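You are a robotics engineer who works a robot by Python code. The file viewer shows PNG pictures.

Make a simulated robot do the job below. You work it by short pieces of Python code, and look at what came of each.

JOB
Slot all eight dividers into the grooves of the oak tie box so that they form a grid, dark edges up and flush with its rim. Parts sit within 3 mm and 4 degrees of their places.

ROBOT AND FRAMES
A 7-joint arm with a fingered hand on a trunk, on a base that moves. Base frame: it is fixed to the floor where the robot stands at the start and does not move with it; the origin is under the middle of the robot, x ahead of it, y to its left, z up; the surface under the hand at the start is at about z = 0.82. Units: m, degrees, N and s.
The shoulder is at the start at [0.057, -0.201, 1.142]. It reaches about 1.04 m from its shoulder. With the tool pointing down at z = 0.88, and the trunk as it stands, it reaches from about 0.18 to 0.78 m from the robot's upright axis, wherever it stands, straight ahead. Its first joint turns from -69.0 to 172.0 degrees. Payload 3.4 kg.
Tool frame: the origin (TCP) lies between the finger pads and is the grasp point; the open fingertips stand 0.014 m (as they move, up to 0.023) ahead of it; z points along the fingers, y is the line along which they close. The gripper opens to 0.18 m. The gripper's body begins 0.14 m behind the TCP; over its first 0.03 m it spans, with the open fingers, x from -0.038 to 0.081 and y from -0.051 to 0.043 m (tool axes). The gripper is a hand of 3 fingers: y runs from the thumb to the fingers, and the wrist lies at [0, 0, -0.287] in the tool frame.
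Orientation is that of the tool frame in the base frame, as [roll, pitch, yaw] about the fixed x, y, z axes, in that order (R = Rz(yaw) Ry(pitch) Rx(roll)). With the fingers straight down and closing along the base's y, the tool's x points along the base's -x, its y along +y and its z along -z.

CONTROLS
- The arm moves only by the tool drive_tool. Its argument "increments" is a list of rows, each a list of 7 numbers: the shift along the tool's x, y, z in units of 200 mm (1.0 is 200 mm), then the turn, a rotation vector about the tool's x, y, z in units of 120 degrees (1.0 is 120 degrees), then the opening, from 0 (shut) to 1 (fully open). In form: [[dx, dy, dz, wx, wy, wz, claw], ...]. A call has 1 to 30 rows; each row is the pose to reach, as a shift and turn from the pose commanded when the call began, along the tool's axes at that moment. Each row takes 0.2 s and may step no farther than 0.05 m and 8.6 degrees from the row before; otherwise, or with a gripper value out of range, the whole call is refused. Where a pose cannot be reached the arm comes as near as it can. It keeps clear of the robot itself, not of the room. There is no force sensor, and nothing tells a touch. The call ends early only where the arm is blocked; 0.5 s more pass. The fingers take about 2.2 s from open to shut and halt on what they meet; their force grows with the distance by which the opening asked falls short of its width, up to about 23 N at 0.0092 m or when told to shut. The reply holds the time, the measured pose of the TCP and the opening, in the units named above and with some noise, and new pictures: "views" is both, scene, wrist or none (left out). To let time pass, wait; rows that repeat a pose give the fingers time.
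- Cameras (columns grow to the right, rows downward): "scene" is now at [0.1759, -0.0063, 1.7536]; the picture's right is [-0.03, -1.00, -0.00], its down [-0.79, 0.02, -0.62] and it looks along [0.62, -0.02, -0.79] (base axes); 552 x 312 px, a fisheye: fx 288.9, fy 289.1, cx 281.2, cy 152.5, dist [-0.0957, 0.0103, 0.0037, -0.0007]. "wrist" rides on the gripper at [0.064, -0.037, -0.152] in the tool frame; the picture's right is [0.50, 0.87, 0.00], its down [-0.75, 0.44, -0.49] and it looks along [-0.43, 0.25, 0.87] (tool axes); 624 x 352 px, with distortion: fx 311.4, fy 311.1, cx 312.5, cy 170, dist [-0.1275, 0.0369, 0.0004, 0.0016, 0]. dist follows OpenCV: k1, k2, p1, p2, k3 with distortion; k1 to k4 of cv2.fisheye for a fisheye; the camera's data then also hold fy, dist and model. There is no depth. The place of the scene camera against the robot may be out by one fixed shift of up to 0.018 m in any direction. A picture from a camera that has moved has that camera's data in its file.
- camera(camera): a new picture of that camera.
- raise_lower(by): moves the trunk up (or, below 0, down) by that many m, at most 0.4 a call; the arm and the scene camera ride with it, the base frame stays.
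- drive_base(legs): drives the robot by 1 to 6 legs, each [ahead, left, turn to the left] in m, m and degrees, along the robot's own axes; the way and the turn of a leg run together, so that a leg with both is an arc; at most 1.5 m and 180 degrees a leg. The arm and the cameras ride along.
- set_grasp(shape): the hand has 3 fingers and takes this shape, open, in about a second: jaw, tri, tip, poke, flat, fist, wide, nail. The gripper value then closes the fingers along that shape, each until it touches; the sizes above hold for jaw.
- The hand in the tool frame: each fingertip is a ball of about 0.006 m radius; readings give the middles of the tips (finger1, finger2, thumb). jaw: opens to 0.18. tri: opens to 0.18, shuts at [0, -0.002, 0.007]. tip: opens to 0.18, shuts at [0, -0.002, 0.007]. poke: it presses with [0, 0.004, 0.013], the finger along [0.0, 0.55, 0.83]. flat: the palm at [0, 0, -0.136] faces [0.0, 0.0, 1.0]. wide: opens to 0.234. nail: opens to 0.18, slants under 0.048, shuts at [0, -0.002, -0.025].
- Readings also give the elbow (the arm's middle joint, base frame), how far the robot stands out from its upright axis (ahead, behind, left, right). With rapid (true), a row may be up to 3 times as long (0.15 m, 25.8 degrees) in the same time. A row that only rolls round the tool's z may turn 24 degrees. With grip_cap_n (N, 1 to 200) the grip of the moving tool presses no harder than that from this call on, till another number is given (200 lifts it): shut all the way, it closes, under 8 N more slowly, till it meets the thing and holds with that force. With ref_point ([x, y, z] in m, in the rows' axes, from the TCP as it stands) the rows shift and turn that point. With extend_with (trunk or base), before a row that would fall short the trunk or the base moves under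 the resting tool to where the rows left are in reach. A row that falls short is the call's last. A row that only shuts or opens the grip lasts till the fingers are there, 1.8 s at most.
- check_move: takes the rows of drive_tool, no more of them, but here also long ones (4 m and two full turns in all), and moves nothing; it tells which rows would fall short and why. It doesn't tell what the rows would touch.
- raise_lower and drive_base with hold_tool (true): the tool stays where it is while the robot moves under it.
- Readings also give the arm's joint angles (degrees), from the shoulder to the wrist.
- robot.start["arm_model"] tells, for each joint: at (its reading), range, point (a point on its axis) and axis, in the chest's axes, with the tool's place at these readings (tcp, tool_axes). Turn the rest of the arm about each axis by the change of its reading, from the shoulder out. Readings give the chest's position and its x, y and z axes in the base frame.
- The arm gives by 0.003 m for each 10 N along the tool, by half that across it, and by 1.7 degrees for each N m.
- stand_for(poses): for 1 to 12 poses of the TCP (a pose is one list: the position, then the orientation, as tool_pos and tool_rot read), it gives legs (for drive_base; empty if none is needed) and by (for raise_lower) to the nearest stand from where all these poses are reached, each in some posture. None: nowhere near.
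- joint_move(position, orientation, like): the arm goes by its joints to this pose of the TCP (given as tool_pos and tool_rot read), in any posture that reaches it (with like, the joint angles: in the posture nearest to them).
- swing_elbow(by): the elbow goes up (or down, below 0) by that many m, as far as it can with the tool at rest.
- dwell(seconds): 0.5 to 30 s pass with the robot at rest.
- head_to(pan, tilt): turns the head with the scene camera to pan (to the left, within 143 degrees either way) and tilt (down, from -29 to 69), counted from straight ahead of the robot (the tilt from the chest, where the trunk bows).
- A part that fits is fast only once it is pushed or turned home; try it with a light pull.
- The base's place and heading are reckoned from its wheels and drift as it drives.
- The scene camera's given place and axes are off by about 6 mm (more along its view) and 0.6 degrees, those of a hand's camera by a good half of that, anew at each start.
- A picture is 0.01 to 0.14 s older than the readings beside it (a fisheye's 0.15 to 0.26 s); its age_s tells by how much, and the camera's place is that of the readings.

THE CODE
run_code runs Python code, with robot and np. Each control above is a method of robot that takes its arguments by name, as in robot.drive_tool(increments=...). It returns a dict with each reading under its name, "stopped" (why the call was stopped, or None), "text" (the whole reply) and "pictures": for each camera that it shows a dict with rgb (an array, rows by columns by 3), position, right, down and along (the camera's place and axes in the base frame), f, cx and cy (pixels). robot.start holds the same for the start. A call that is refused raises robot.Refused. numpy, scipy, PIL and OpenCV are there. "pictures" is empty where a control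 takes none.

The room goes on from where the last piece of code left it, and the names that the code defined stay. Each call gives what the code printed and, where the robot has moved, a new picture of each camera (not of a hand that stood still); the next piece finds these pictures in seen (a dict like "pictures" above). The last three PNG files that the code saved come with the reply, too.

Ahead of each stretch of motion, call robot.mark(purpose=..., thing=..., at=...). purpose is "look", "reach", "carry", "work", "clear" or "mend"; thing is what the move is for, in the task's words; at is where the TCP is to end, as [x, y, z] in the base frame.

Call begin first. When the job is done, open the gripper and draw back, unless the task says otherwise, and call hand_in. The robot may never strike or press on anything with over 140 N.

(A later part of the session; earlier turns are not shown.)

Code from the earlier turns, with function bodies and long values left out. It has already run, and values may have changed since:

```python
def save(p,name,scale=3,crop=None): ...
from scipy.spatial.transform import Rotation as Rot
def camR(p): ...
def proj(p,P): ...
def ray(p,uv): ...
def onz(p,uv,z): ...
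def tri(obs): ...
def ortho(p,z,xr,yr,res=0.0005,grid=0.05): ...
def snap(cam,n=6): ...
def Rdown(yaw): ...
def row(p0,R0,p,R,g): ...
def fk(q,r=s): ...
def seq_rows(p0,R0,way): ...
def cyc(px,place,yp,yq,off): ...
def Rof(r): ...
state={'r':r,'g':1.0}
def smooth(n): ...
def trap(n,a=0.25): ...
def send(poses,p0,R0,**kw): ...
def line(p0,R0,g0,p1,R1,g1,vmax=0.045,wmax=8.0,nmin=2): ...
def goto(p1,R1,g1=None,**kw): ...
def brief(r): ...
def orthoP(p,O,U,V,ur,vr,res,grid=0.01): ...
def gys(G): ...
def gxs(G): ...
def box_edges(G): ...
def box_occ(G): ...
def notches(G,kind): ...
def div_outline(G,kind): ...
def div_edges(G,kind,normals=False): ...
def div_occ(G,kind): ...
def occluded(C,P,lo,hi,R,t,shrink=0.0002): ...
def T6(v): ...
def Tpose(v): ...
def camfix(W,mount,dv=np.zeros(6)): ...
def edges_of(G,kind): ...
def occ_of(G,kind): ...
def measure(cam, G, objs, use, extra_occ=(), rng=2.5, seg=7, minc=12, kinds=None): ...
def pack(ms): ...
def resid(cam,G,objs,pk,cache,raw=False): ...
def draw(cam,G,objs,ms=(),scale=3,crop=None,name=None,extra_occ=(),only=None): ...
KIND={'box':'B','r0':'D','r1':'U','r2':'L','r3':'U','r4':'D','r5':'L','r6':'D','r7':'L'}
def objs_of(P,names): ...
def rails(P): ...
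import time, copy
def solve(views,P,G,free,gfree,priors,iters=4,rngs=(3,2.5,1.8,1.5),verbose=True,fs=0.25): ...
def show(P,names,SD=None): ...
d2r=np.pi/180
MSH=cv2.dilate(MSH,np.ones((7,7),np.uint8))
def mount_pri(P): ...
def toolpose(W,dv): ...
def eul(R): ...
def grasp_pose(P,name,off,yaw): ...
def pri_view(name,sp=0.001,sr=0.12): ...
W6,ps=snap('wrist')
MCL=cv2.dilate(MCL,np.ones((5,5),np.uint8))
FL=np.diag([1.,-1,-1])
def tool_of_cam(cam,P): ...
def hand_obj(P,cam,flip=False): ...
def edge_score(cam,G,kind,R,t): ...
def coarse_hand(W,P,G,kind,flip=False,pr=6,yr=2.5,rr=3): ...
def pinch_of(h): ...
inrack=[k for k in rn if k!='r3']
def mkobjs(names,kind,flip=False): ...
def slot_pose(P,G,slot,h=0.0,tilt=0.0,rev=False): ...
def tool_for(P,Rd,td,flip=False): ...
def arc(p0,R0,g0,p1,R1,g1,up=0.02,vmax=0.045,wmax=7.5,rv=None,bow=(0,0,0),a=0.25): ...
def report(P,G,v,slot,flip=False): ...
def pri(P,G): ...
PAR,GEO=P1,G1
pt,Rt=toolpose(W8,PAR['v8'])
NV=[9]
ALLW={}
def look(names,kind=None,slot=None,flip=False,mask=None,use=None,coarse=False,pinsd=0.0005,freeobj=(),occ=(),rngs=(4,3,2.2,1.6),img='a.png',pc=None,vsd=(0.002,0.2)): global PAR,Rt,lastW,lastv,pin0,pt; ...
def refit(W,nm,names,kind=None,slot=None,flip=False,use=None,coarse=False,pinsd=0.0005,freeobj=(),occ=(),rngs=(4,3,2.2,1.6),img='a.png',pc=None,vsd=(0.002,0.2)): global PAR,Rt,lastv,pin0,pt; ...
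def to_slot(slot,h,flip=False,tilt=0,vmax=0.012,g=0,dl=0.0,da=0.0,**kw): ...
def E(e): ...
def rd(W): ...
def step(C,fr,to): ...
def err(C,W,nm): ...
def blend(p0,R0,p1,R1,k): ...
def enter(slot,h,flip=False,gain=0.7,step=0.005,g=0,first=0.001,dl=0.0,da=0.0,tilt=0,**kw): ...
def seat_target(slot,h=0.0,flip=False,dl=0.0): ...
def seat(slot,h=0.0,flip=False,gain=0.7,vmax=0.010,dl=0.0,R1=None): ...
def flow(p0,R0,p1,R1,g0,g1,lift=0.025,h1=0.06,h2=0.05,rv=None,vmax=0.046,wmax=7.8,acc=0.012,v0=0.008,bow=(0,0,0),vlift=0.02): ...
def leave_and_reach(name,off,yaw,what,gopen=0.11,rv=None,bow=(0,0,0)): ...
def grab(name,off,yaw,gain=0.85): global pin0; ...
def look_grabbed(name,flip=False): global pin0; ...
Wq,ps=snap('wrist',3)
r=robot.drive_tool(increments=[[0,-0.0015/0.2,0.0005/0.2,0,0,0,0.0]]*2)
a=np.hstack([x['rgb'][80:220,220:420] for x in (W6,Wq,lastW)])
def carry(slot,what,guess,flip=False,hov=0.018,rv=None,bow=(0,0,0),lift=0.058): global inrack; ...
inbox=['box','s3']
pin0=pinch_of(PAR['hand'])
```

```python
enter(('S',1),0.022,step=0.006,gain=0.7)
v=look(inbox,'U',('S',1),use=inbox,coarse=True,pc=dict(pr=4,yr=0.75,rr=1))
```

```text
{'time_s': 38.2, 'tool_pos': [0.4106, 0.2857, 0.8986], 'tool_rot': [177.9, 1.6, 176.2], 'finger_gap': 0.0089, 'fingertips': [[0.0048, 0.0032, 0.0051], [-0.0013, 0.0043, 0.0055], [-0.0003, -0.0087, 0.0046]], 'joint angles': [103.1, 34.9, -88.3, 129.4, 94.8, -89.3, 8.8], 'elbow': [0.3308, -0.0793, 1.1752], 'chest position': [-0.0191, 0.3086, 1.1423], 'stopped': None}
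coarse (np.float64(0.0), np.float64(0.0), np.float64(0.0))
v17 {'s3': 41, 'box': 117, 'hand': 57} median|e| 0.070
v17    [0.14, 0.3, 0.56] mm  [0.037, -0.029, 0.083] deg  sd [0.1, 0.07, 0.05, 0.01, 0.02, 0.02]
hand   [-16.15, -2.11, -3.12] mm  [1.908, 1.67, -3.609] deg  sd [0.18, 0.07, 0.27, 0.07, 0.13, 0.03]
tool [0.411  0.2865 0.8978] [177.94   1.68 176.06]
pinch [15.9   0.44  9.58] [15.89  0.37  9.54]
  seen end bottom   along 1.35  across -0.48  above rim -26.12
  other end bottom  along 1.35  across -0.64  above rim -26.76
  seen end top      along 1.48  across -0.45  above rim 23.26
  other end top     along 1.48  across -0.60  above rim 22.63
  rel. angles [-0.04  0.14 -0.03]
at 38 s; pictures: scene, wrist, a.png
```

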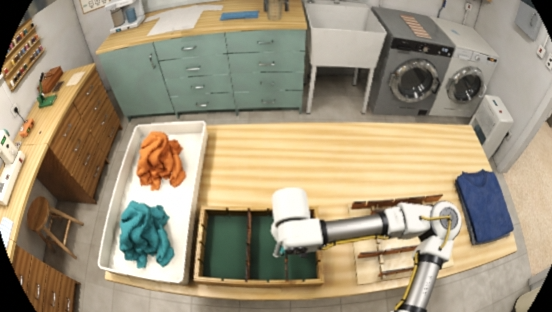

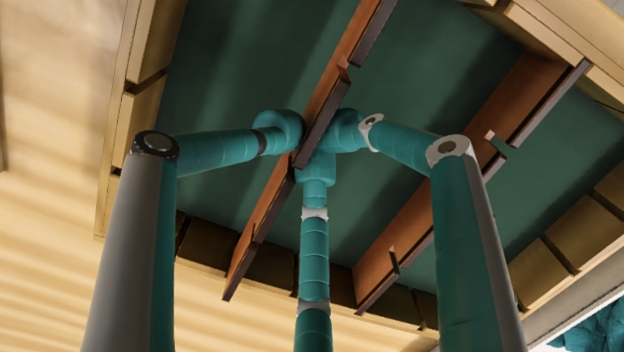

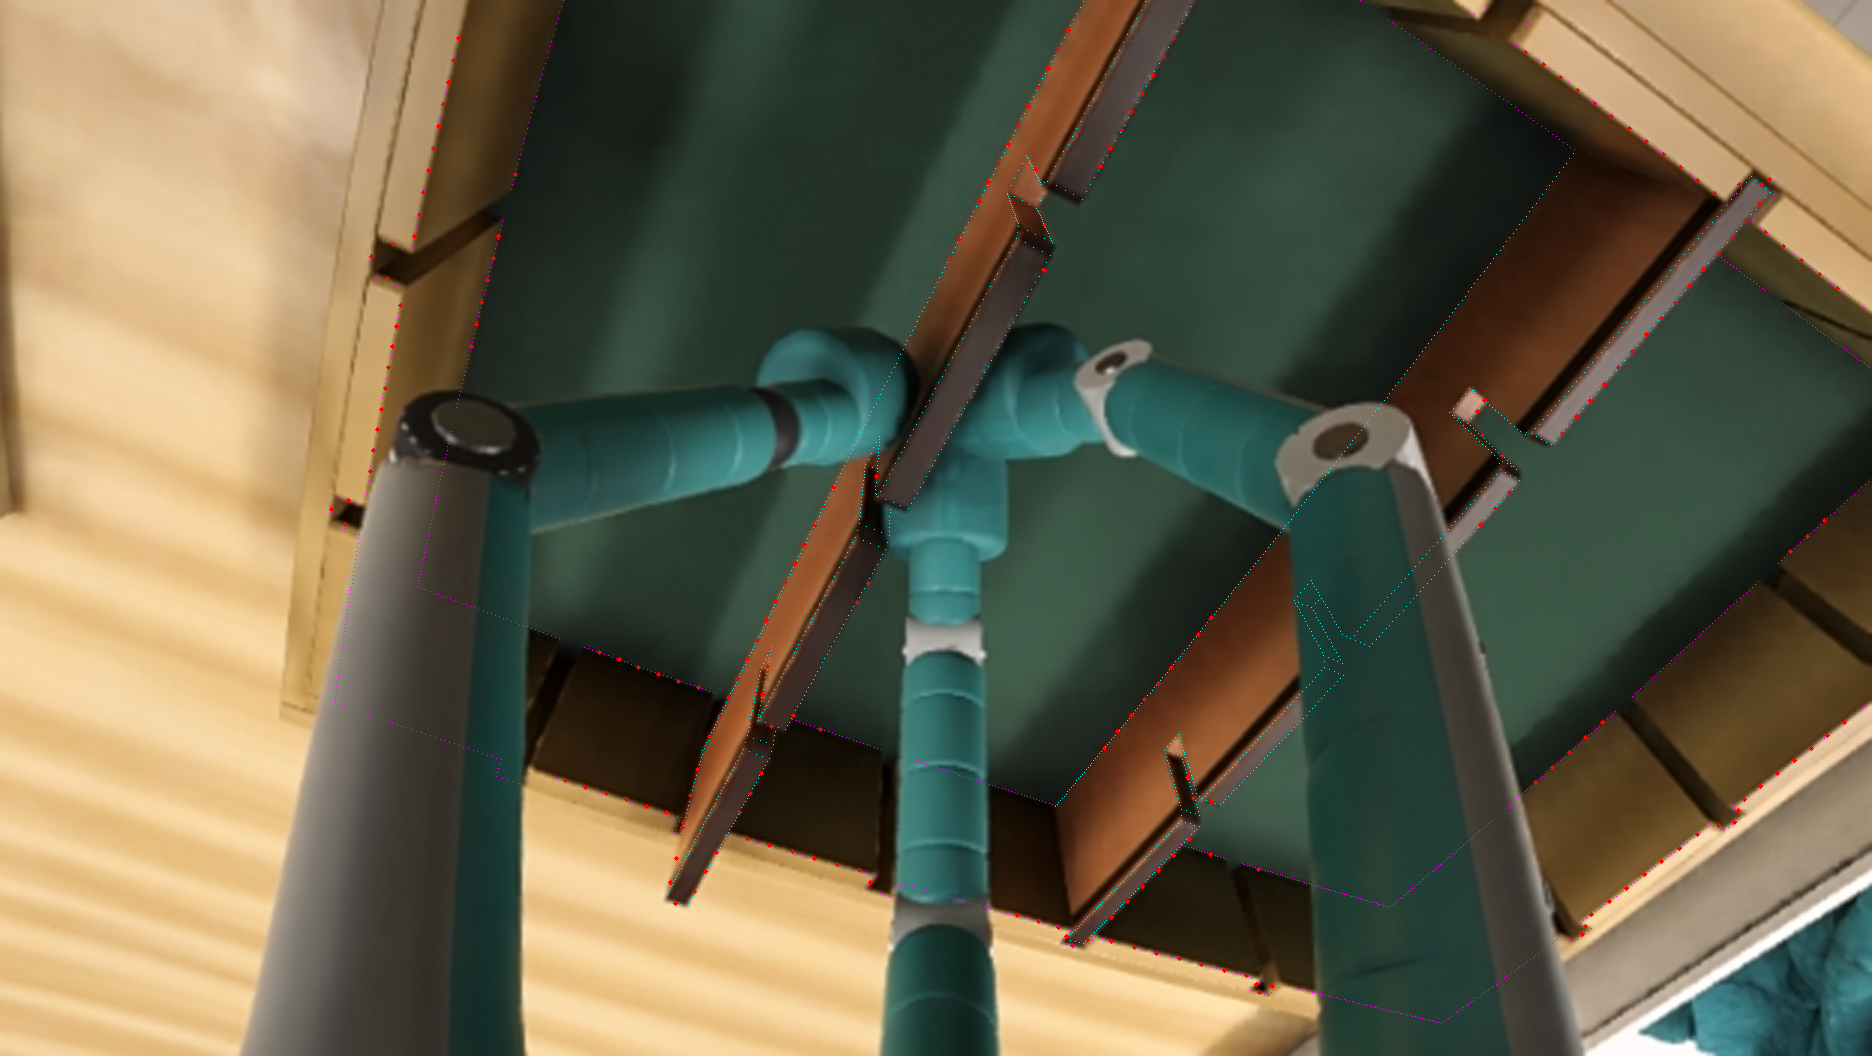

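```python
seat(('S',1),0.0003,gain=0.8,dl=0.0002)
v=look(inbox,'U',('S',1),use=inbox)
```

```text
move [  1.   -0.4 -22.6]
{'time_s': 39.5, 'tool_pos': [0.4124, 0.2865, 0.875], 'tool_rot': [177.9, 1.6, 176.2], 'finger_gap': 0.009, 'fingertips': [[0.0048, 0.0032, 0.0051], [-0.0013, 0.0043, 0.0055], [-0.0003, -0.0087, 0.0046]], 'joint angles': [101.7, 34.9, -90.9, 129.5, 91.7, -87.4, 8.8], 'elbow': [0.3302, -0.0814, 1.1657], 'chest position': [-0.019, 0.3086, 1.1421], 'stopped': None}
v18 {'s3': 49, 'box': 113, 'hand': 54} median|e| 0.080
v18    [-1.26, 0.93, -0.41] mm  [0.004, -0.089, -0.041] deg  sd [0.08, 0.06, 0.05, 0.01, 0.02, 0.02]
hand   [-16.0, -2.1, -3.21] mm  [1.855, 1.068, -3.538] deg  sd [0.16, 0.08, 0.27, 0.08, 0.13, 0.03]
tool [0.4124 0.2863 0.8743] [177.92   1.78 176.09]
pinch [15.85  0.4   9.5 ] [15.89  0.37  9.54]
  seen end bottom   along -0.49  across -0.31  above rim -48.01
  other end bottom  along -0.52  across -0.74  above rim -51.73
  seen end top      along 0.23  across -0.22  above rim 1.37
  other end top     along 0.20  across -0.65  above rim -2.35
  rel. angles [-0.11  0.83 -0.1 ]
at 39 s; pictures: scene, wrist, a.png
```

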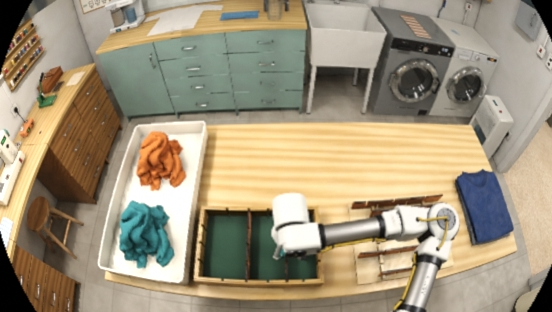

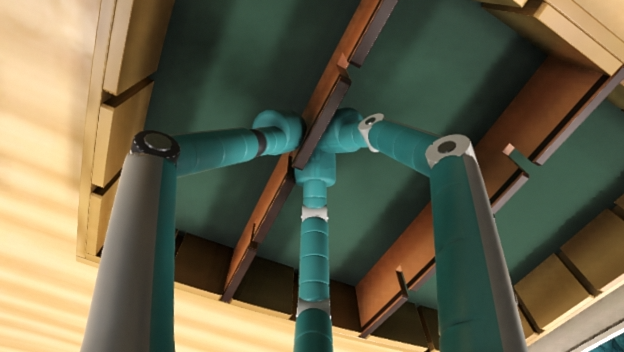

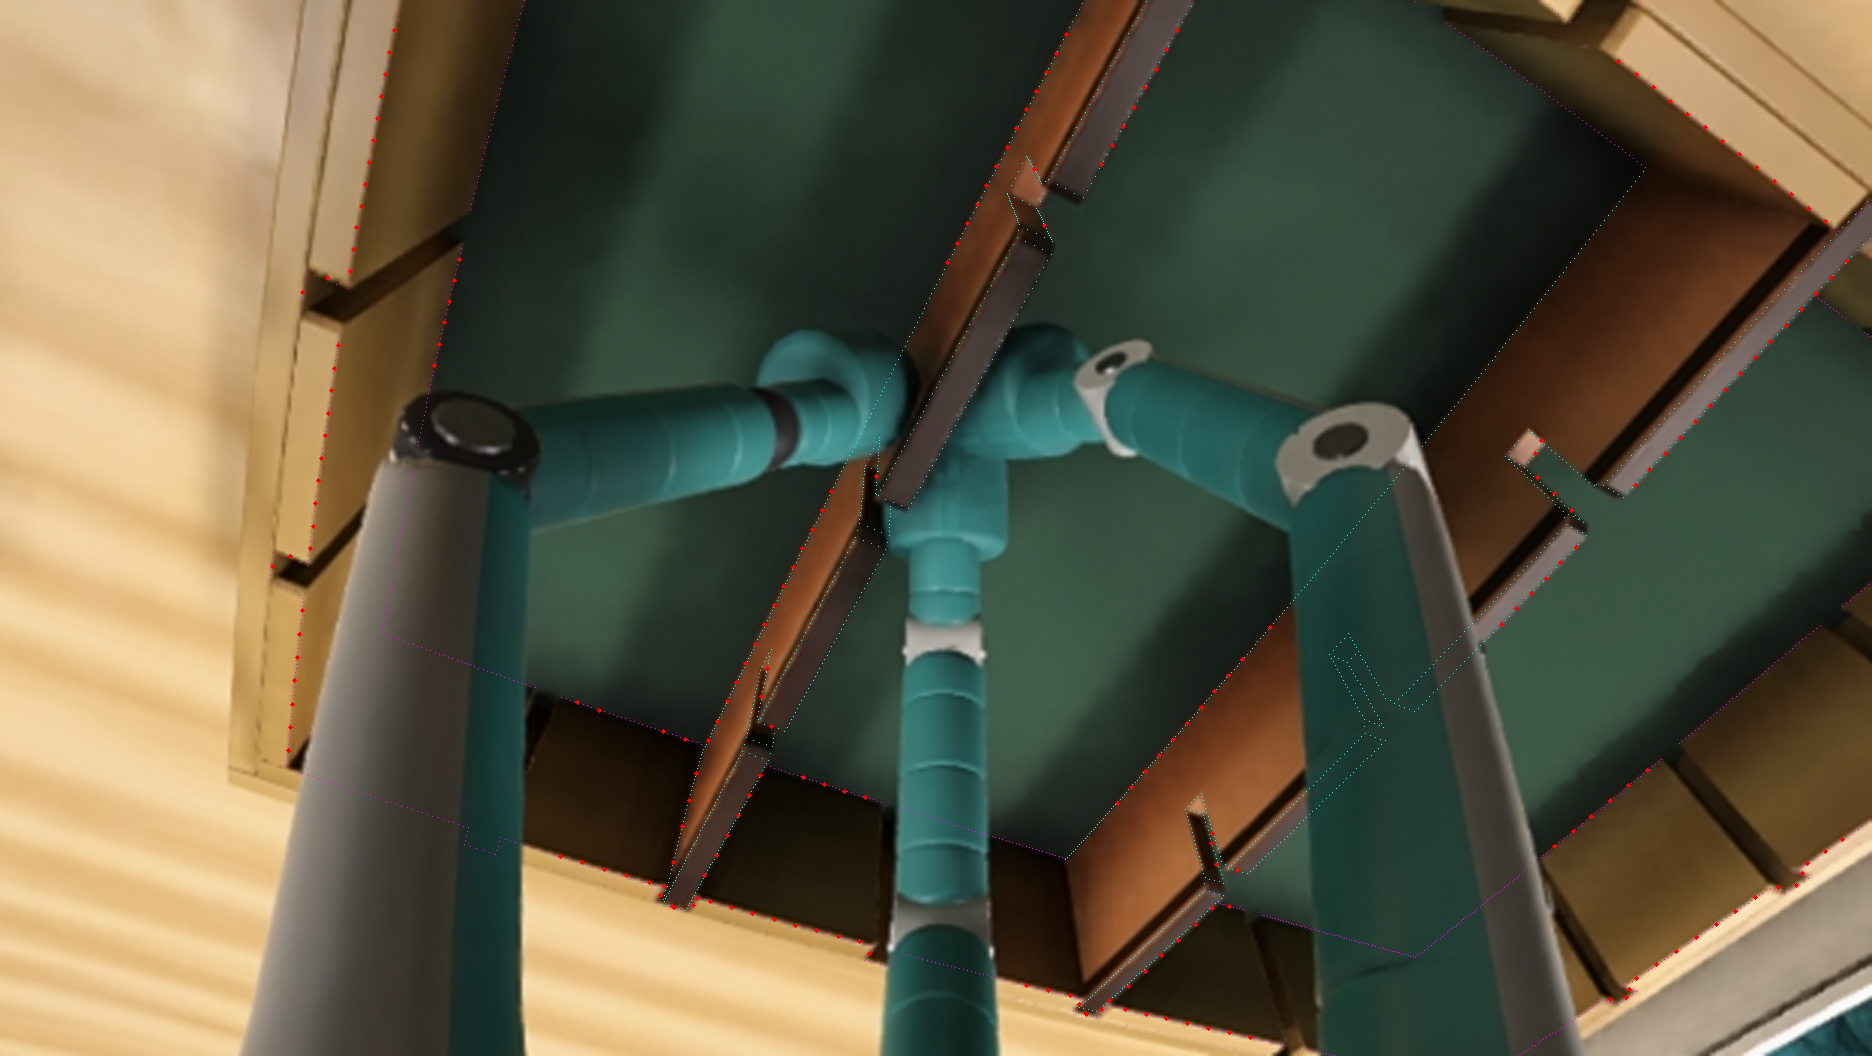

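```python
def placed(nm,kind,slot):
    KIND[nm]=kind;R,t=slot_pose(PAR,GEO,slot);PAR[nm]=np.r_[t,Rot.from_matrix(R).as_euler('xyz')];inbox.append(nm)
placed('s1','U',('S',1))
leave_and_reach('r2',-0.004,90.12,"first long divider")
v=look(inrack,mask=MSH,occ=rails(PAR))
Rd,td=Tpose(PAR['r2']); print(Rt.T@(td-pt), eul(Rt.T@Rd))
```

```text
released 0.0176 [[0.0129, 0.0078, 0.0066], [-0.013, 0.0075, 0.0071], [-0.0005, -0.0158, 0.0067]]
15 every row is in reach
{'time_s': 44.7, 'tool_pos': [0.3849, -0.1527, 0.9085], 'tool_rot': [-179.8, 0.5, 90.2], 'finger_gap': 0.0254, 'fingertips': [[0.017, 0.0099, 0.0066], [-0.0172, 0.0097, 0.0064], [-0.0002, -0.0196, 0.0065]], 'joint angles': [101.9, 88.3, -85.6, 124.0, 94.8, -98.1, 36.0], 'elbow': [0.043, -0.2725, 1.1499], 'chest position': [-0.0217, 0.3036, 1.1453], 'stopped': None}
v19 {'r5': 80, 'r7': 39, 'r0': 33, 'r4': 50, 'r2': 64, 'r6': 34} median|e| 0.105
v19    [0.22, 0.49, 0.29] mm  [-0.116, 0.031, 0.06] deg  sd [0.06, 0.13, 0.05, 0.02, 0.02, 0.01]
tool [ 0.3849 -0.1516  0.9093] [-179.69    0.44   90.29]
[ 0.00543938 -0.00336496  0.03351158] [-1.7988e+02  4.4000e-01  1.6000e-01]
at 45 s; pictures: scene, wrist, a.png
```

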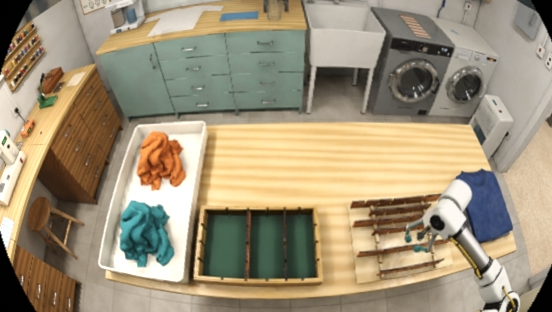

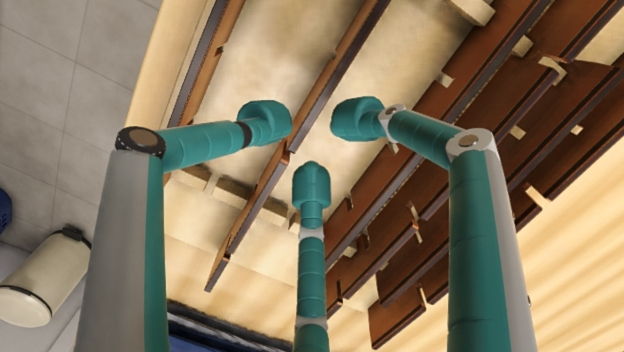

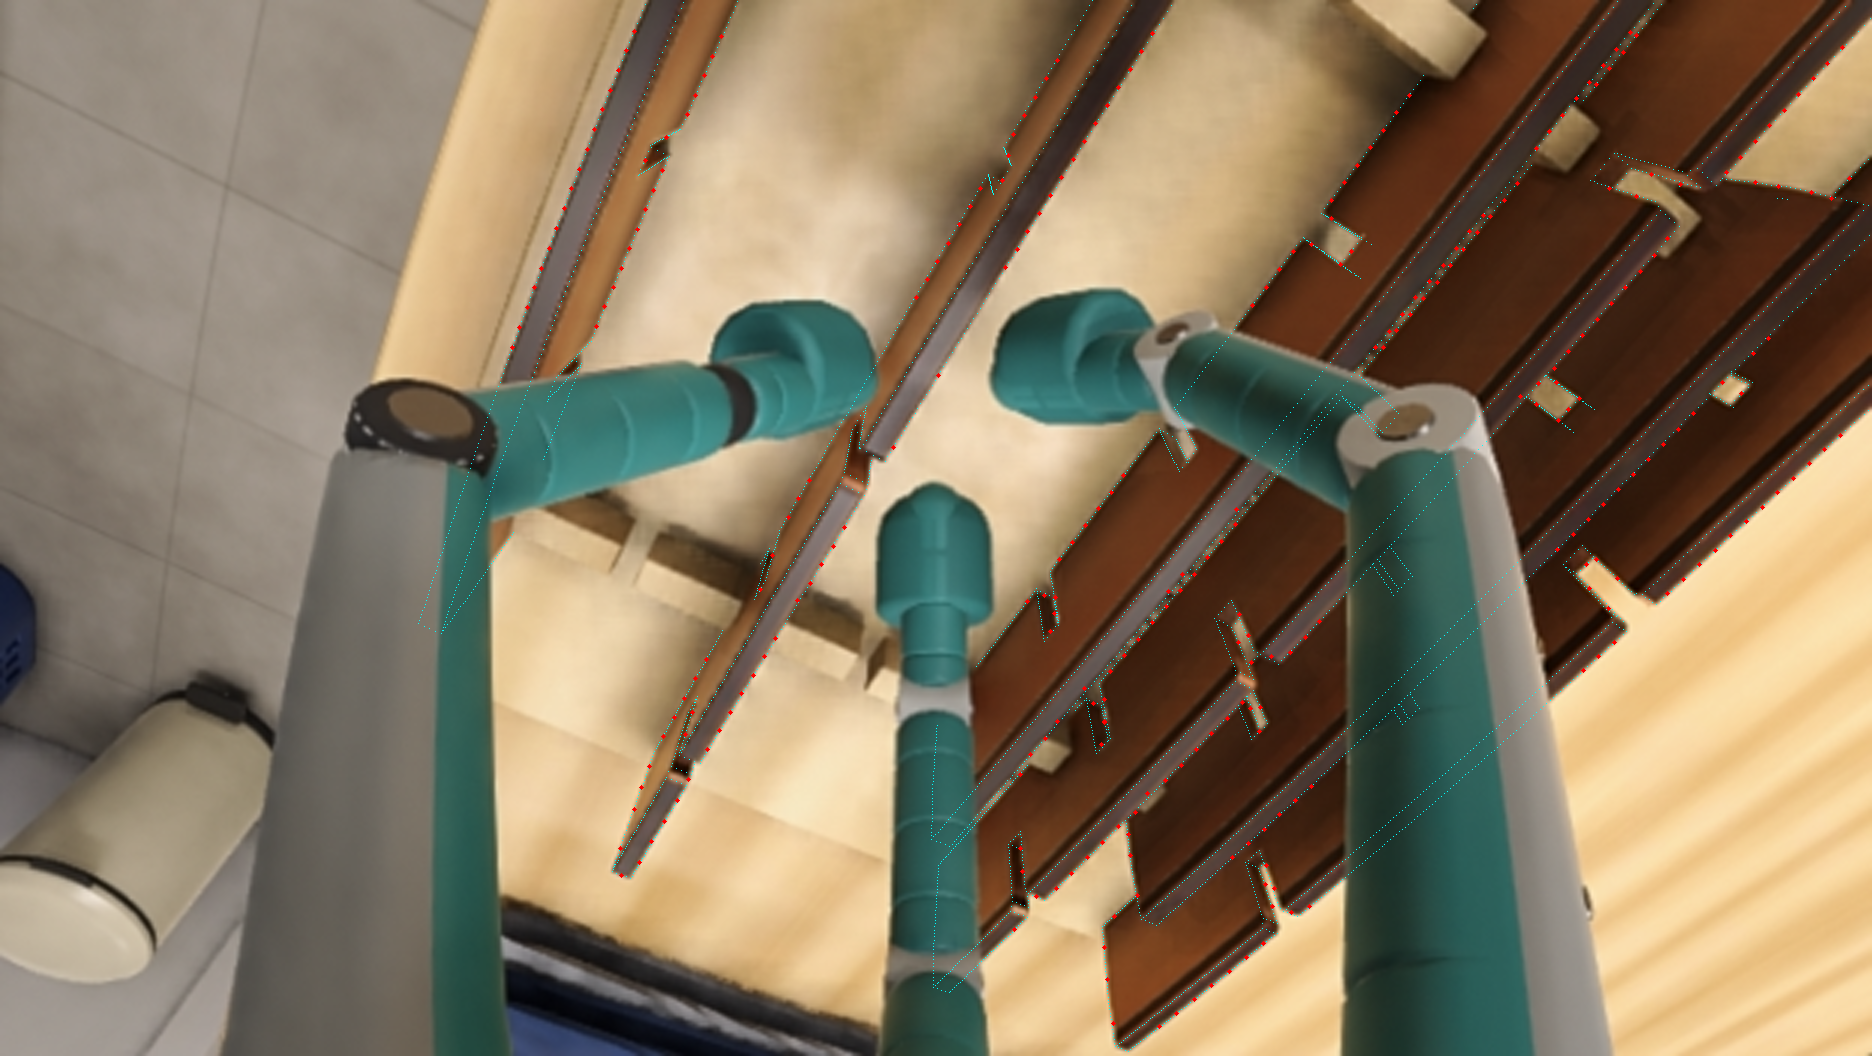

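```python
GY=-0.0033
def grab(name,off,yaw,gain=0.8):
    pg,Rg=grasp_pose(PAR,name,off,yaw)
    pa,Ra=blend(pt,Rt,np.r_[pg[:2],pt[2]],Rg,gain);dz=pg[2]-pt[2]
    path=[(pa+[0,0,dz*u],Ra,0.125) for u in (0.2,0.5,0.8,1.0)]
    path+=[(path[-1][0],Ra,0.07),(path[-1][0],Ra,0.0),(path[-1][0],Ra,0.0),(path[-1][0],Ra,0.0)]
    r=send(path,pt,Rt);brief(r)
grab('r2',-0.004,90.12)
look_grabbed('r2')
```

```text
{'time_s': 47.9, 'tool_pos': [0.3859, -0.1494, 0.8725], 'tool_rot': [-179.9, -0.3, 90.3], 'finger_gap': 0.0136, 'fingertips': [[0.0024, 0.0042, 0.0039], [-0.003, 0.0042, 0.0041], [0.0001, -0.0081, 0.0049]], 'joint angles': [97.9, 88.7, -87.6, 124.5, 91.8, -92.8, 35.8], 'elbow': [0.039, -0.2724, 1.146], 'chest position': [-0.0219, 0.3035, 1.1453], 'stopped': None}
v20 {'r5': 51, 'r7': 25, 'r0': 37, 'r4': 57, 'r2': 74, 'r6': 30} median|e| 0.108
v20    [0.5, -0.01, -1.48] mm  [-0.051, 0.073, -0.046] deg  sd [0.08, 0.14, 0.06, 0.03, 0.02, 0.02]
r2     [383.38, -146.59, 877.21] mm  [2.945, -0.001, 90.171] deg  sd [0.09, 0.18, 0.32, 0.07, 0.09, 0.03]
tool [ 0.3857 -0.1488  0.8722] [-1.799e+02 -1.500e-01  9.034e+01]
hand   [2.19, -2.35, -3.58] mm  [2.844, -0.15, 0.164] deg
at 48 s; pictures: scene, wrist, a.png
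```

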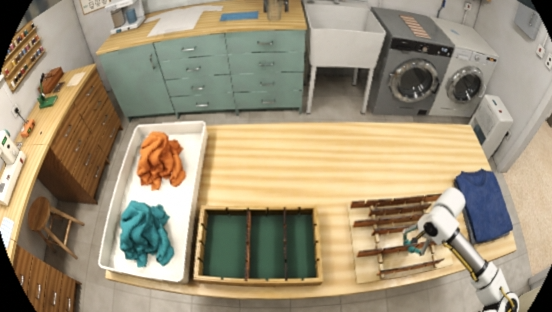

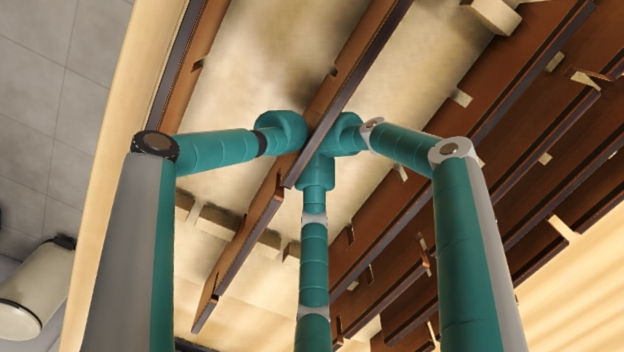

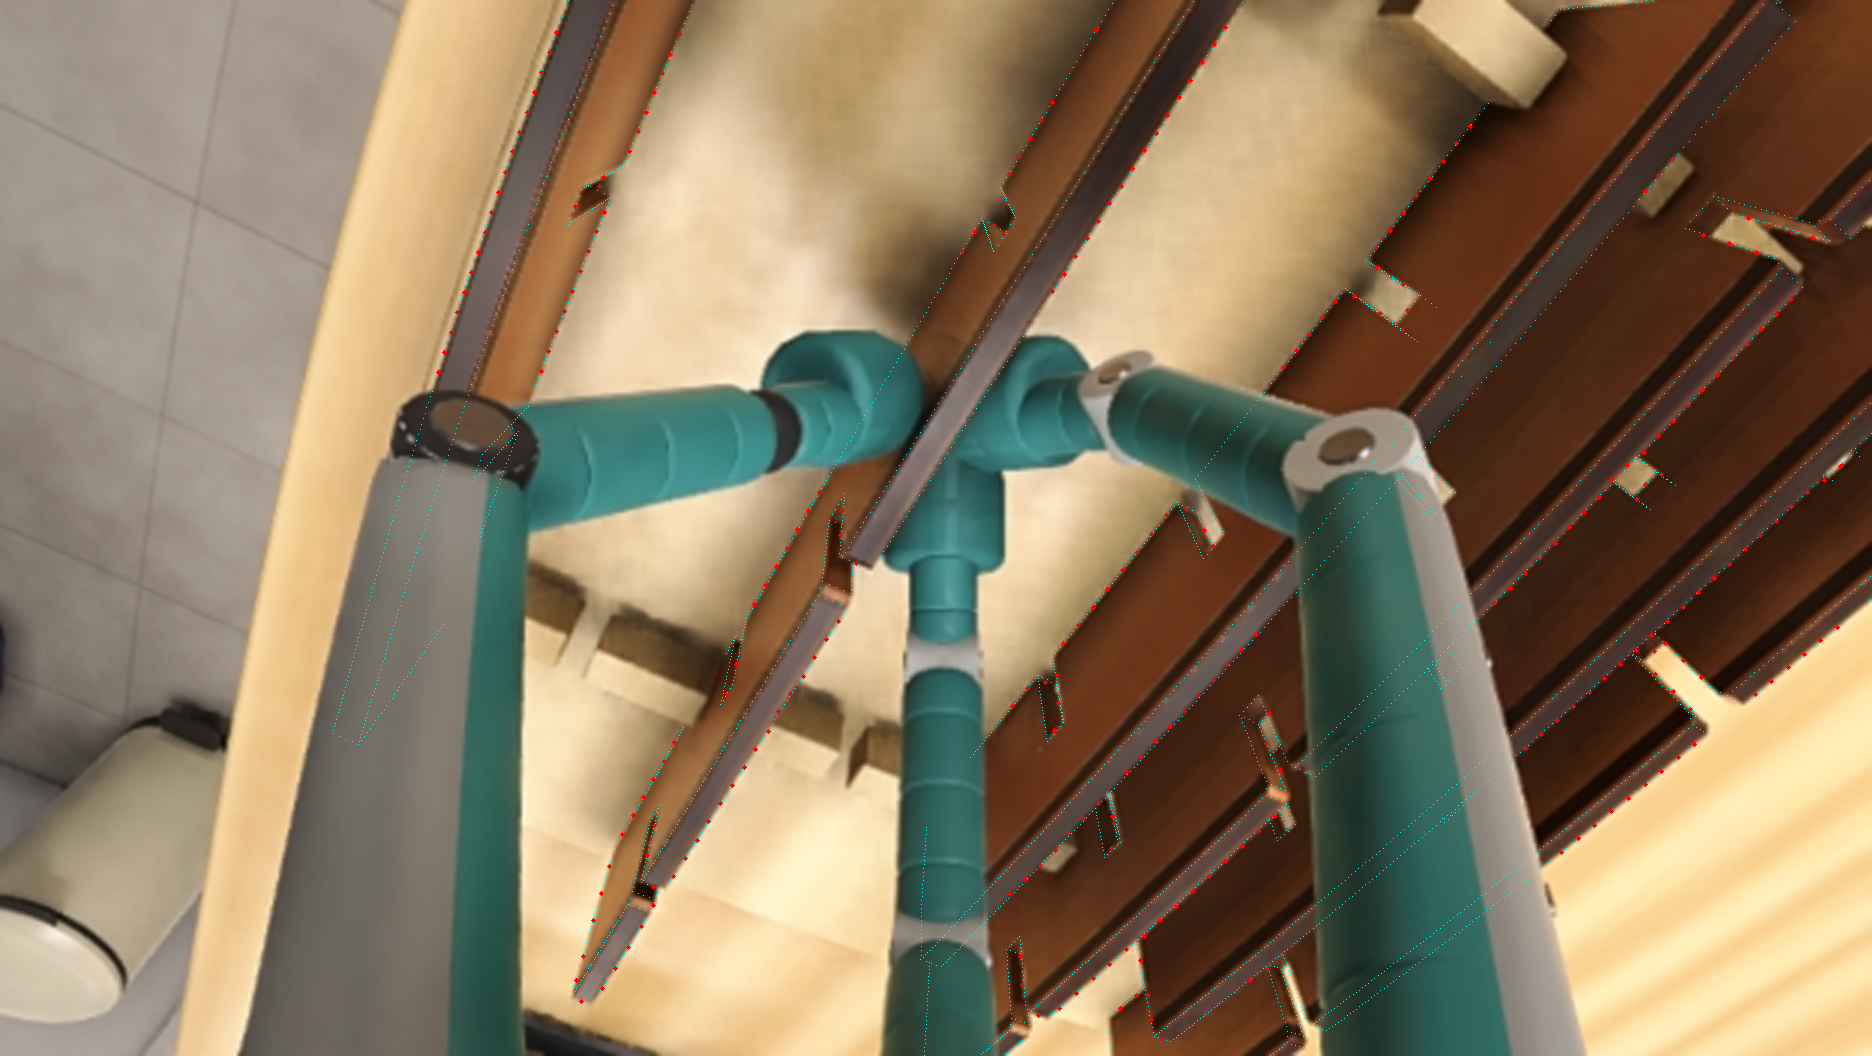

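```python
def sethand(name,flip=False):
    global pin0
    Rd,td=Tpose(PAR[name]);F=FL@np.diag([-1.,-1,1]) if flip else FL
    PAR['hand']=np.r_[Rt.T@(td-pt),Rot.from_matrix(Rt.T@Rd@F.T).as_euler('xyz')];show(PAR,['hand'])
    pin0=pinch_of(PAR['hand'])
def carry(slot,what,guess,flip=False,hov=0.018,rv=None,bow=(0,0,0),lift=0.058,shift=(0,0,0)):
    piv=np.array([0,-0.003,0.006]);Rg=E(guess)
    pin0[1]=0
    PAR['hand']=np.r_[piv-Rg@pin0,np.radians(guess)]
    p1,R1=tool_for(PAR,*slot_pose(PAR,GEO,slot,GEO['H']+hov),flip)
    robot.mark(purpose="carry",thing=what,at=[float(x) for x in p1-[0,0,GEO['H']+hov]])
    if isinstance(rv,str):
        sg=1 if rv=='cw' else -1     # about tool z (down): 'ccw' seen from above is negative
        rv=Rot.from_matrix(Rt.T@R1).as_rotvec()
        if rv[2]*sg<0: rv=rv-2*np.pi*rv/np.linalg.norm(rv)
    path=flow(pt+shift,Rt,p1,R1,0,0,lift=lift,h1=0.04,h2=0.03,rv=rv,bow=bow,vlift=0.018,v0=0.005,acc=0.010)
    c=robot.check_move(increments=[row(pt,Rt,*q) for q in path[:30]])['text'];print(len(path),c.split('\n')[0])
    assert 'every row' in c and len(path)<=30
    r=send(path,pt,Rt);brief(r)
sethand('r2')
carry(('L',0),"first long divider",[1.8,0.3,-1.5],shift=np.array([-0.0015,0,0]),hov=0.02)
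inrack.remove('r2')
v=look(inbox,'L',('L',0),coarse=True,use=inbox,freeobj=['s1'],pc=dict(pr=3,yr=3.5,rr=2),pinsd=0.001)
```

```text
hand   [2.2, -2.35, -4.99] mm  [2.844, -0.15, 0.164] deg
18 every row is in reach
{'time_s': 52.5, 'tool_pos': [0.3718, 0.3701, 0.9428], 'tool_rot': [178.1, 0.2, 88.3], 'finger_gap': 0.0135, 'fingertips': [[0.0044, 0.0049, 0.0037], [-0.0027, 0.0052, 0.0039], [0.0001, -0.0081, 0.0049]], 'joint angles': [112.3, 20.8, -88.0, 125.8, 103.6, -88.6, 107.1], 'elbow': [0.3577, 0.007, 1.2377], 'chest position': [-0.0193, 0.3089, 1.1393], 'stopped': None}
coarse (np.float64(-1.0), np.float64(-1.0), np.float64(1.25))
v21 {'s3': 61, 'box': 102, 'hand': 59, 's1': 30} median|e| 0.130
v21    [0.25, -0.57, 0.34] mm  [-0.151, -0.08, -0.162] deg  sd [0.17, 0.1, 0.13, 0.02, 0.04, 0.02]
hand   [2.4, -2.07, -4.02] mm  [1.404, -0.701, 0.025] deg  sd [0.14, 0.1, 0.38, 0.1, 0.16, 0.04]
s1     [428.4, 283.1, 877.59] mm  [0.354, 0.179, 179.673] deg  sd [0.64, 0.61, 0.83, 0.24, 0.3, 0.2]
tool [0.3722 0.3706 0.943 ] [178.     0.25  88.08]
pinch [-2.28 -0.69 10.07] [-2.17  0.   11.01]
  seen end bottom   along -0.43  across 2.30  above rim 22.36
  other end bottom  along -0.66  across -9.29  above rim 15.96
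  seen end top      along 0.40  across 2.79  above rim 71.73
  other end top     along 0.18  across -8.80  above rim 65.33
  rel. angles [-0.6   0.95 -1.72]
at 53 s; pictures: scene, wrist, a.png
```

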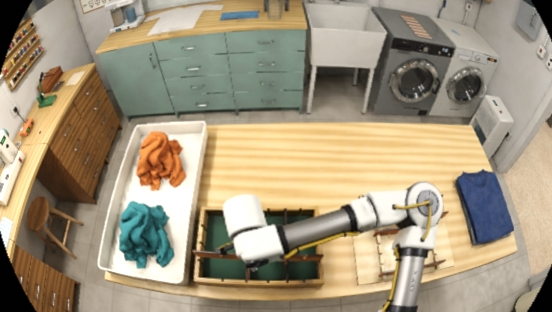

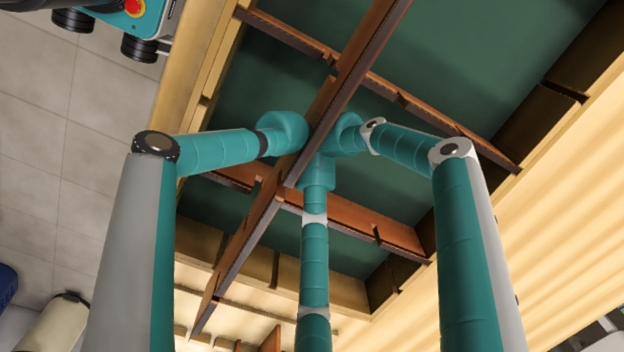

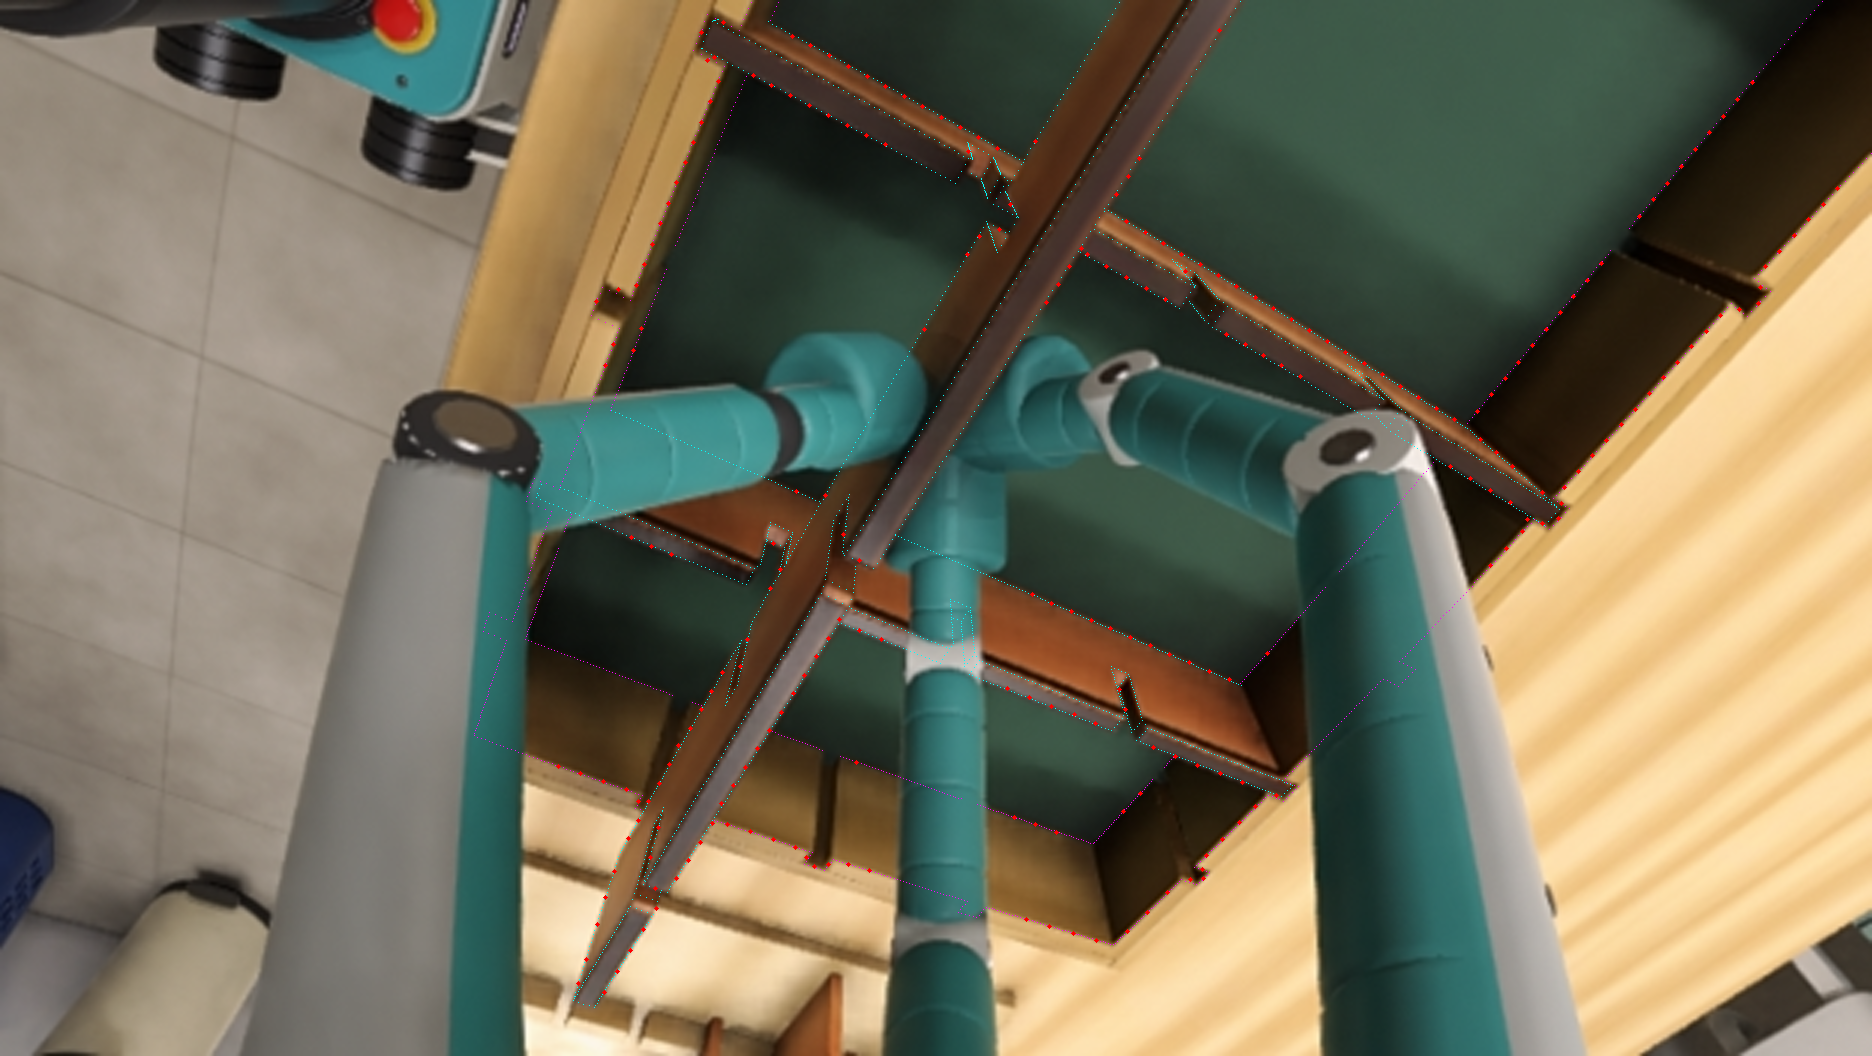

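```python
SLOT={'s3':('S',3),'s1':('S',1)}
def slot_err(P,k):
    Rs,ts=slot_pose(P,GEO,SLOT[k]);R,t=Tpose(P[k])
    return Rs.T@(t-ts),Rot.from_matrix(Rs.T@R).as_rotvec()
def lookbox(kind=None,slot=None,flip=False,coarse=False,pc=None,pinsd=0.0005,W=None,mask=None,tight=True,rngs=(4,3,2.2,1.6),img='a.png',hkinds=None):
    global pt,Rt,PAR,lastv,lastW,lastnm
    if W is None:
        W,_=snap('wrist',4);W['rd']=state['r'];W['mask']=MCL if mask is None else mask
        lastnm='v%d'%NV[0];NV[0]+=1;ALLW[lastnm]=W;lastW=W
    nm=lastnm
    if kind and coarse:
        b=coarse_hand(W,PAR,GEO,kind,flip,**(pc or {}));print('coarse',np.round(b[2],2));PAR['hand']=b[1]
    names=list(inbox);seated=names[1:]
    v=dict(W=W,name=nm,objs=mkobjs(names,kind,flip) if kind else (lambda P,c:objs_of(P,names)),use=names+(['hand'] if kind else []),kinds=hkinds)
    fr={nm:range(6),**{k:range(6) for k in seated}};P0=copy.deepcopy(PAR)
    if kind: fr['hand']=range(6)
    def pr(P,G):
        o=[pri_view(nm,0.002,0.2)(P,G)]
        if kind: o.append((pinch_of(P['hand'])-pin0)/pinsd)
        for k in seated:
            d,w=slot_err(P,k)
            o.append(d/[0.001,0.0005,0.0002 if tight else 0.003]);o.append(w/d2r/[0.8,0.05 if tight else 1,0.15])
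        return np.concatenate(o)
    P,_,SD=solve([v],PAR,GEO,fr,[],pr,rngs=rngs,iters=len(rngs))
    PAR=P;lastv=v;show(P,[nm]+(['hand'] if kind else []),SD)
    for k in seated:
        d,w=slot_err(P,k);print('  ',k,'along/across/up',np.round(d*1e3,2),np.round(w/d2r,2))
    pt,Rt=toolpose(W,P[nm]);print('tool',np.round(pt,4),eul(Rt))
    if kind: print('pinch',np.round(pinch_of(P['hand'])*1e3,2),np.round(pin0*1e3,2))
    if kind and slot: report(P,GEO,v,slot,flip)
    if img: draw(v['cam'],GEO,v['o'],v['ms'],3,None,img)
    return v
lastnm='v21'
pin0=pinch_of(PAR['hand'])
v=lookbox('L',('L',0),W=lastW,img=None)
pin0=pinch_of(PAR['hand'])
to_slot(('L',0),GEO['H']+0.005)
v=lookbox('L',('L',0))
```

```text
v21 {'s3': 64, 'box': 102, 'hand': 58, 's1': 30} median|e| 0.078
v21    [-0.2, -1.76, 0.29] mm  [-0.037, -0.146, -0.006] deg  sd [0.19, 0.2, 0.14, 0.02, 0.04, 0.03]
hand   [2.45, -2.03, -3.75] mm  [1.406, -0.809, 0.04] deg  sd [0.12, 0.08, 0.24, 0.1, 0.12, 0.03]
   s3 along/across/up [1.92 0.5  0.07] [0.14 0.   0.07]
   s1 along/across/up [ 0.1  -0.65 -0.08] [ 0.32  0.01 -0.08]
tool [0.372  0.3698 0.9429] [1.7794e+02 1.4000e-01 8.8240e+01]
pinch [-2.31 -0.73  9.81] [-2.28 -0.69 10.07]
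  seen end bottom   along -1.20  across 1.85  above rim 21.92
  other end bottom  along -1.40  across -8.82  above rim 15.59
  seen end top      along -0.38  across 2.39  above rim 71.30
  other end top     along -0.58  across -8.28  above rim 64.96
  rel. angles [-0.66  0.94 -1.59]
{'time_s': 53.4, 'tool_pos': [0.3683, 0.3704, 0.9274], 'tool_rot': [178.6, -0.5, 89.5], 'finger_gap': 0.0135, 'fingertips': [[0.0044, 0.0049, 0.0037], [-0.0027, 0.0052, 0.0039], [0.0001, -0.0081, 0.0049]], 'joint angles': [110.7, 21.4, -88.9, 126.8, 101.9, -87.4, 106.1], 'elbow': [0.3613, 0.0012, 1.224], 'chest position': [-0.0192, 0.3089, 1.1393], 'stopped': None}
v22 {'s3': 64, 'box': 104, 'hand': 63, 's1': 39} median|e| 0.079
v22    [0.88, -2.64, 0.82] mm  [0.046, -0.158, -0.038] deg  sd [0.17, 0.16, 0.13, 0.02, 0.04, 0.02]
hand   [2.5, -2.04, -3.68] mm  [1.293, -0.922, 0.065] deg  sd [0.12, 0.08, 0.23, 0.11, 0.08, 0.03]
   s3 along/across/up [1.91 0.59 0.07] [0.11 0.   0.08]
   s1 along/across/up [ 0.08 -0.56 -0.08] [ 0.37  0.   -0.05]
tool [0.3694 0.3691 0.9281] [178.49  -0.54  89.5 ]
pinch [-2.34 -0.74  9.74] [-2.31 -0.73  9.81]
  seen end bottom   along -1.54  across 0.69  above rim 5.18
  other end bottom  along -1.55  across -1.65  above rim 2.65
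  seen end top      along -1.21  across 0.87  above rim 54.56
  other end top     along -1.23  across -1.47  above rim 52.03
  rel. angles [-0.21  0.38 -0.35]
at 53 s; pictures: scene, wrist, a.png
```

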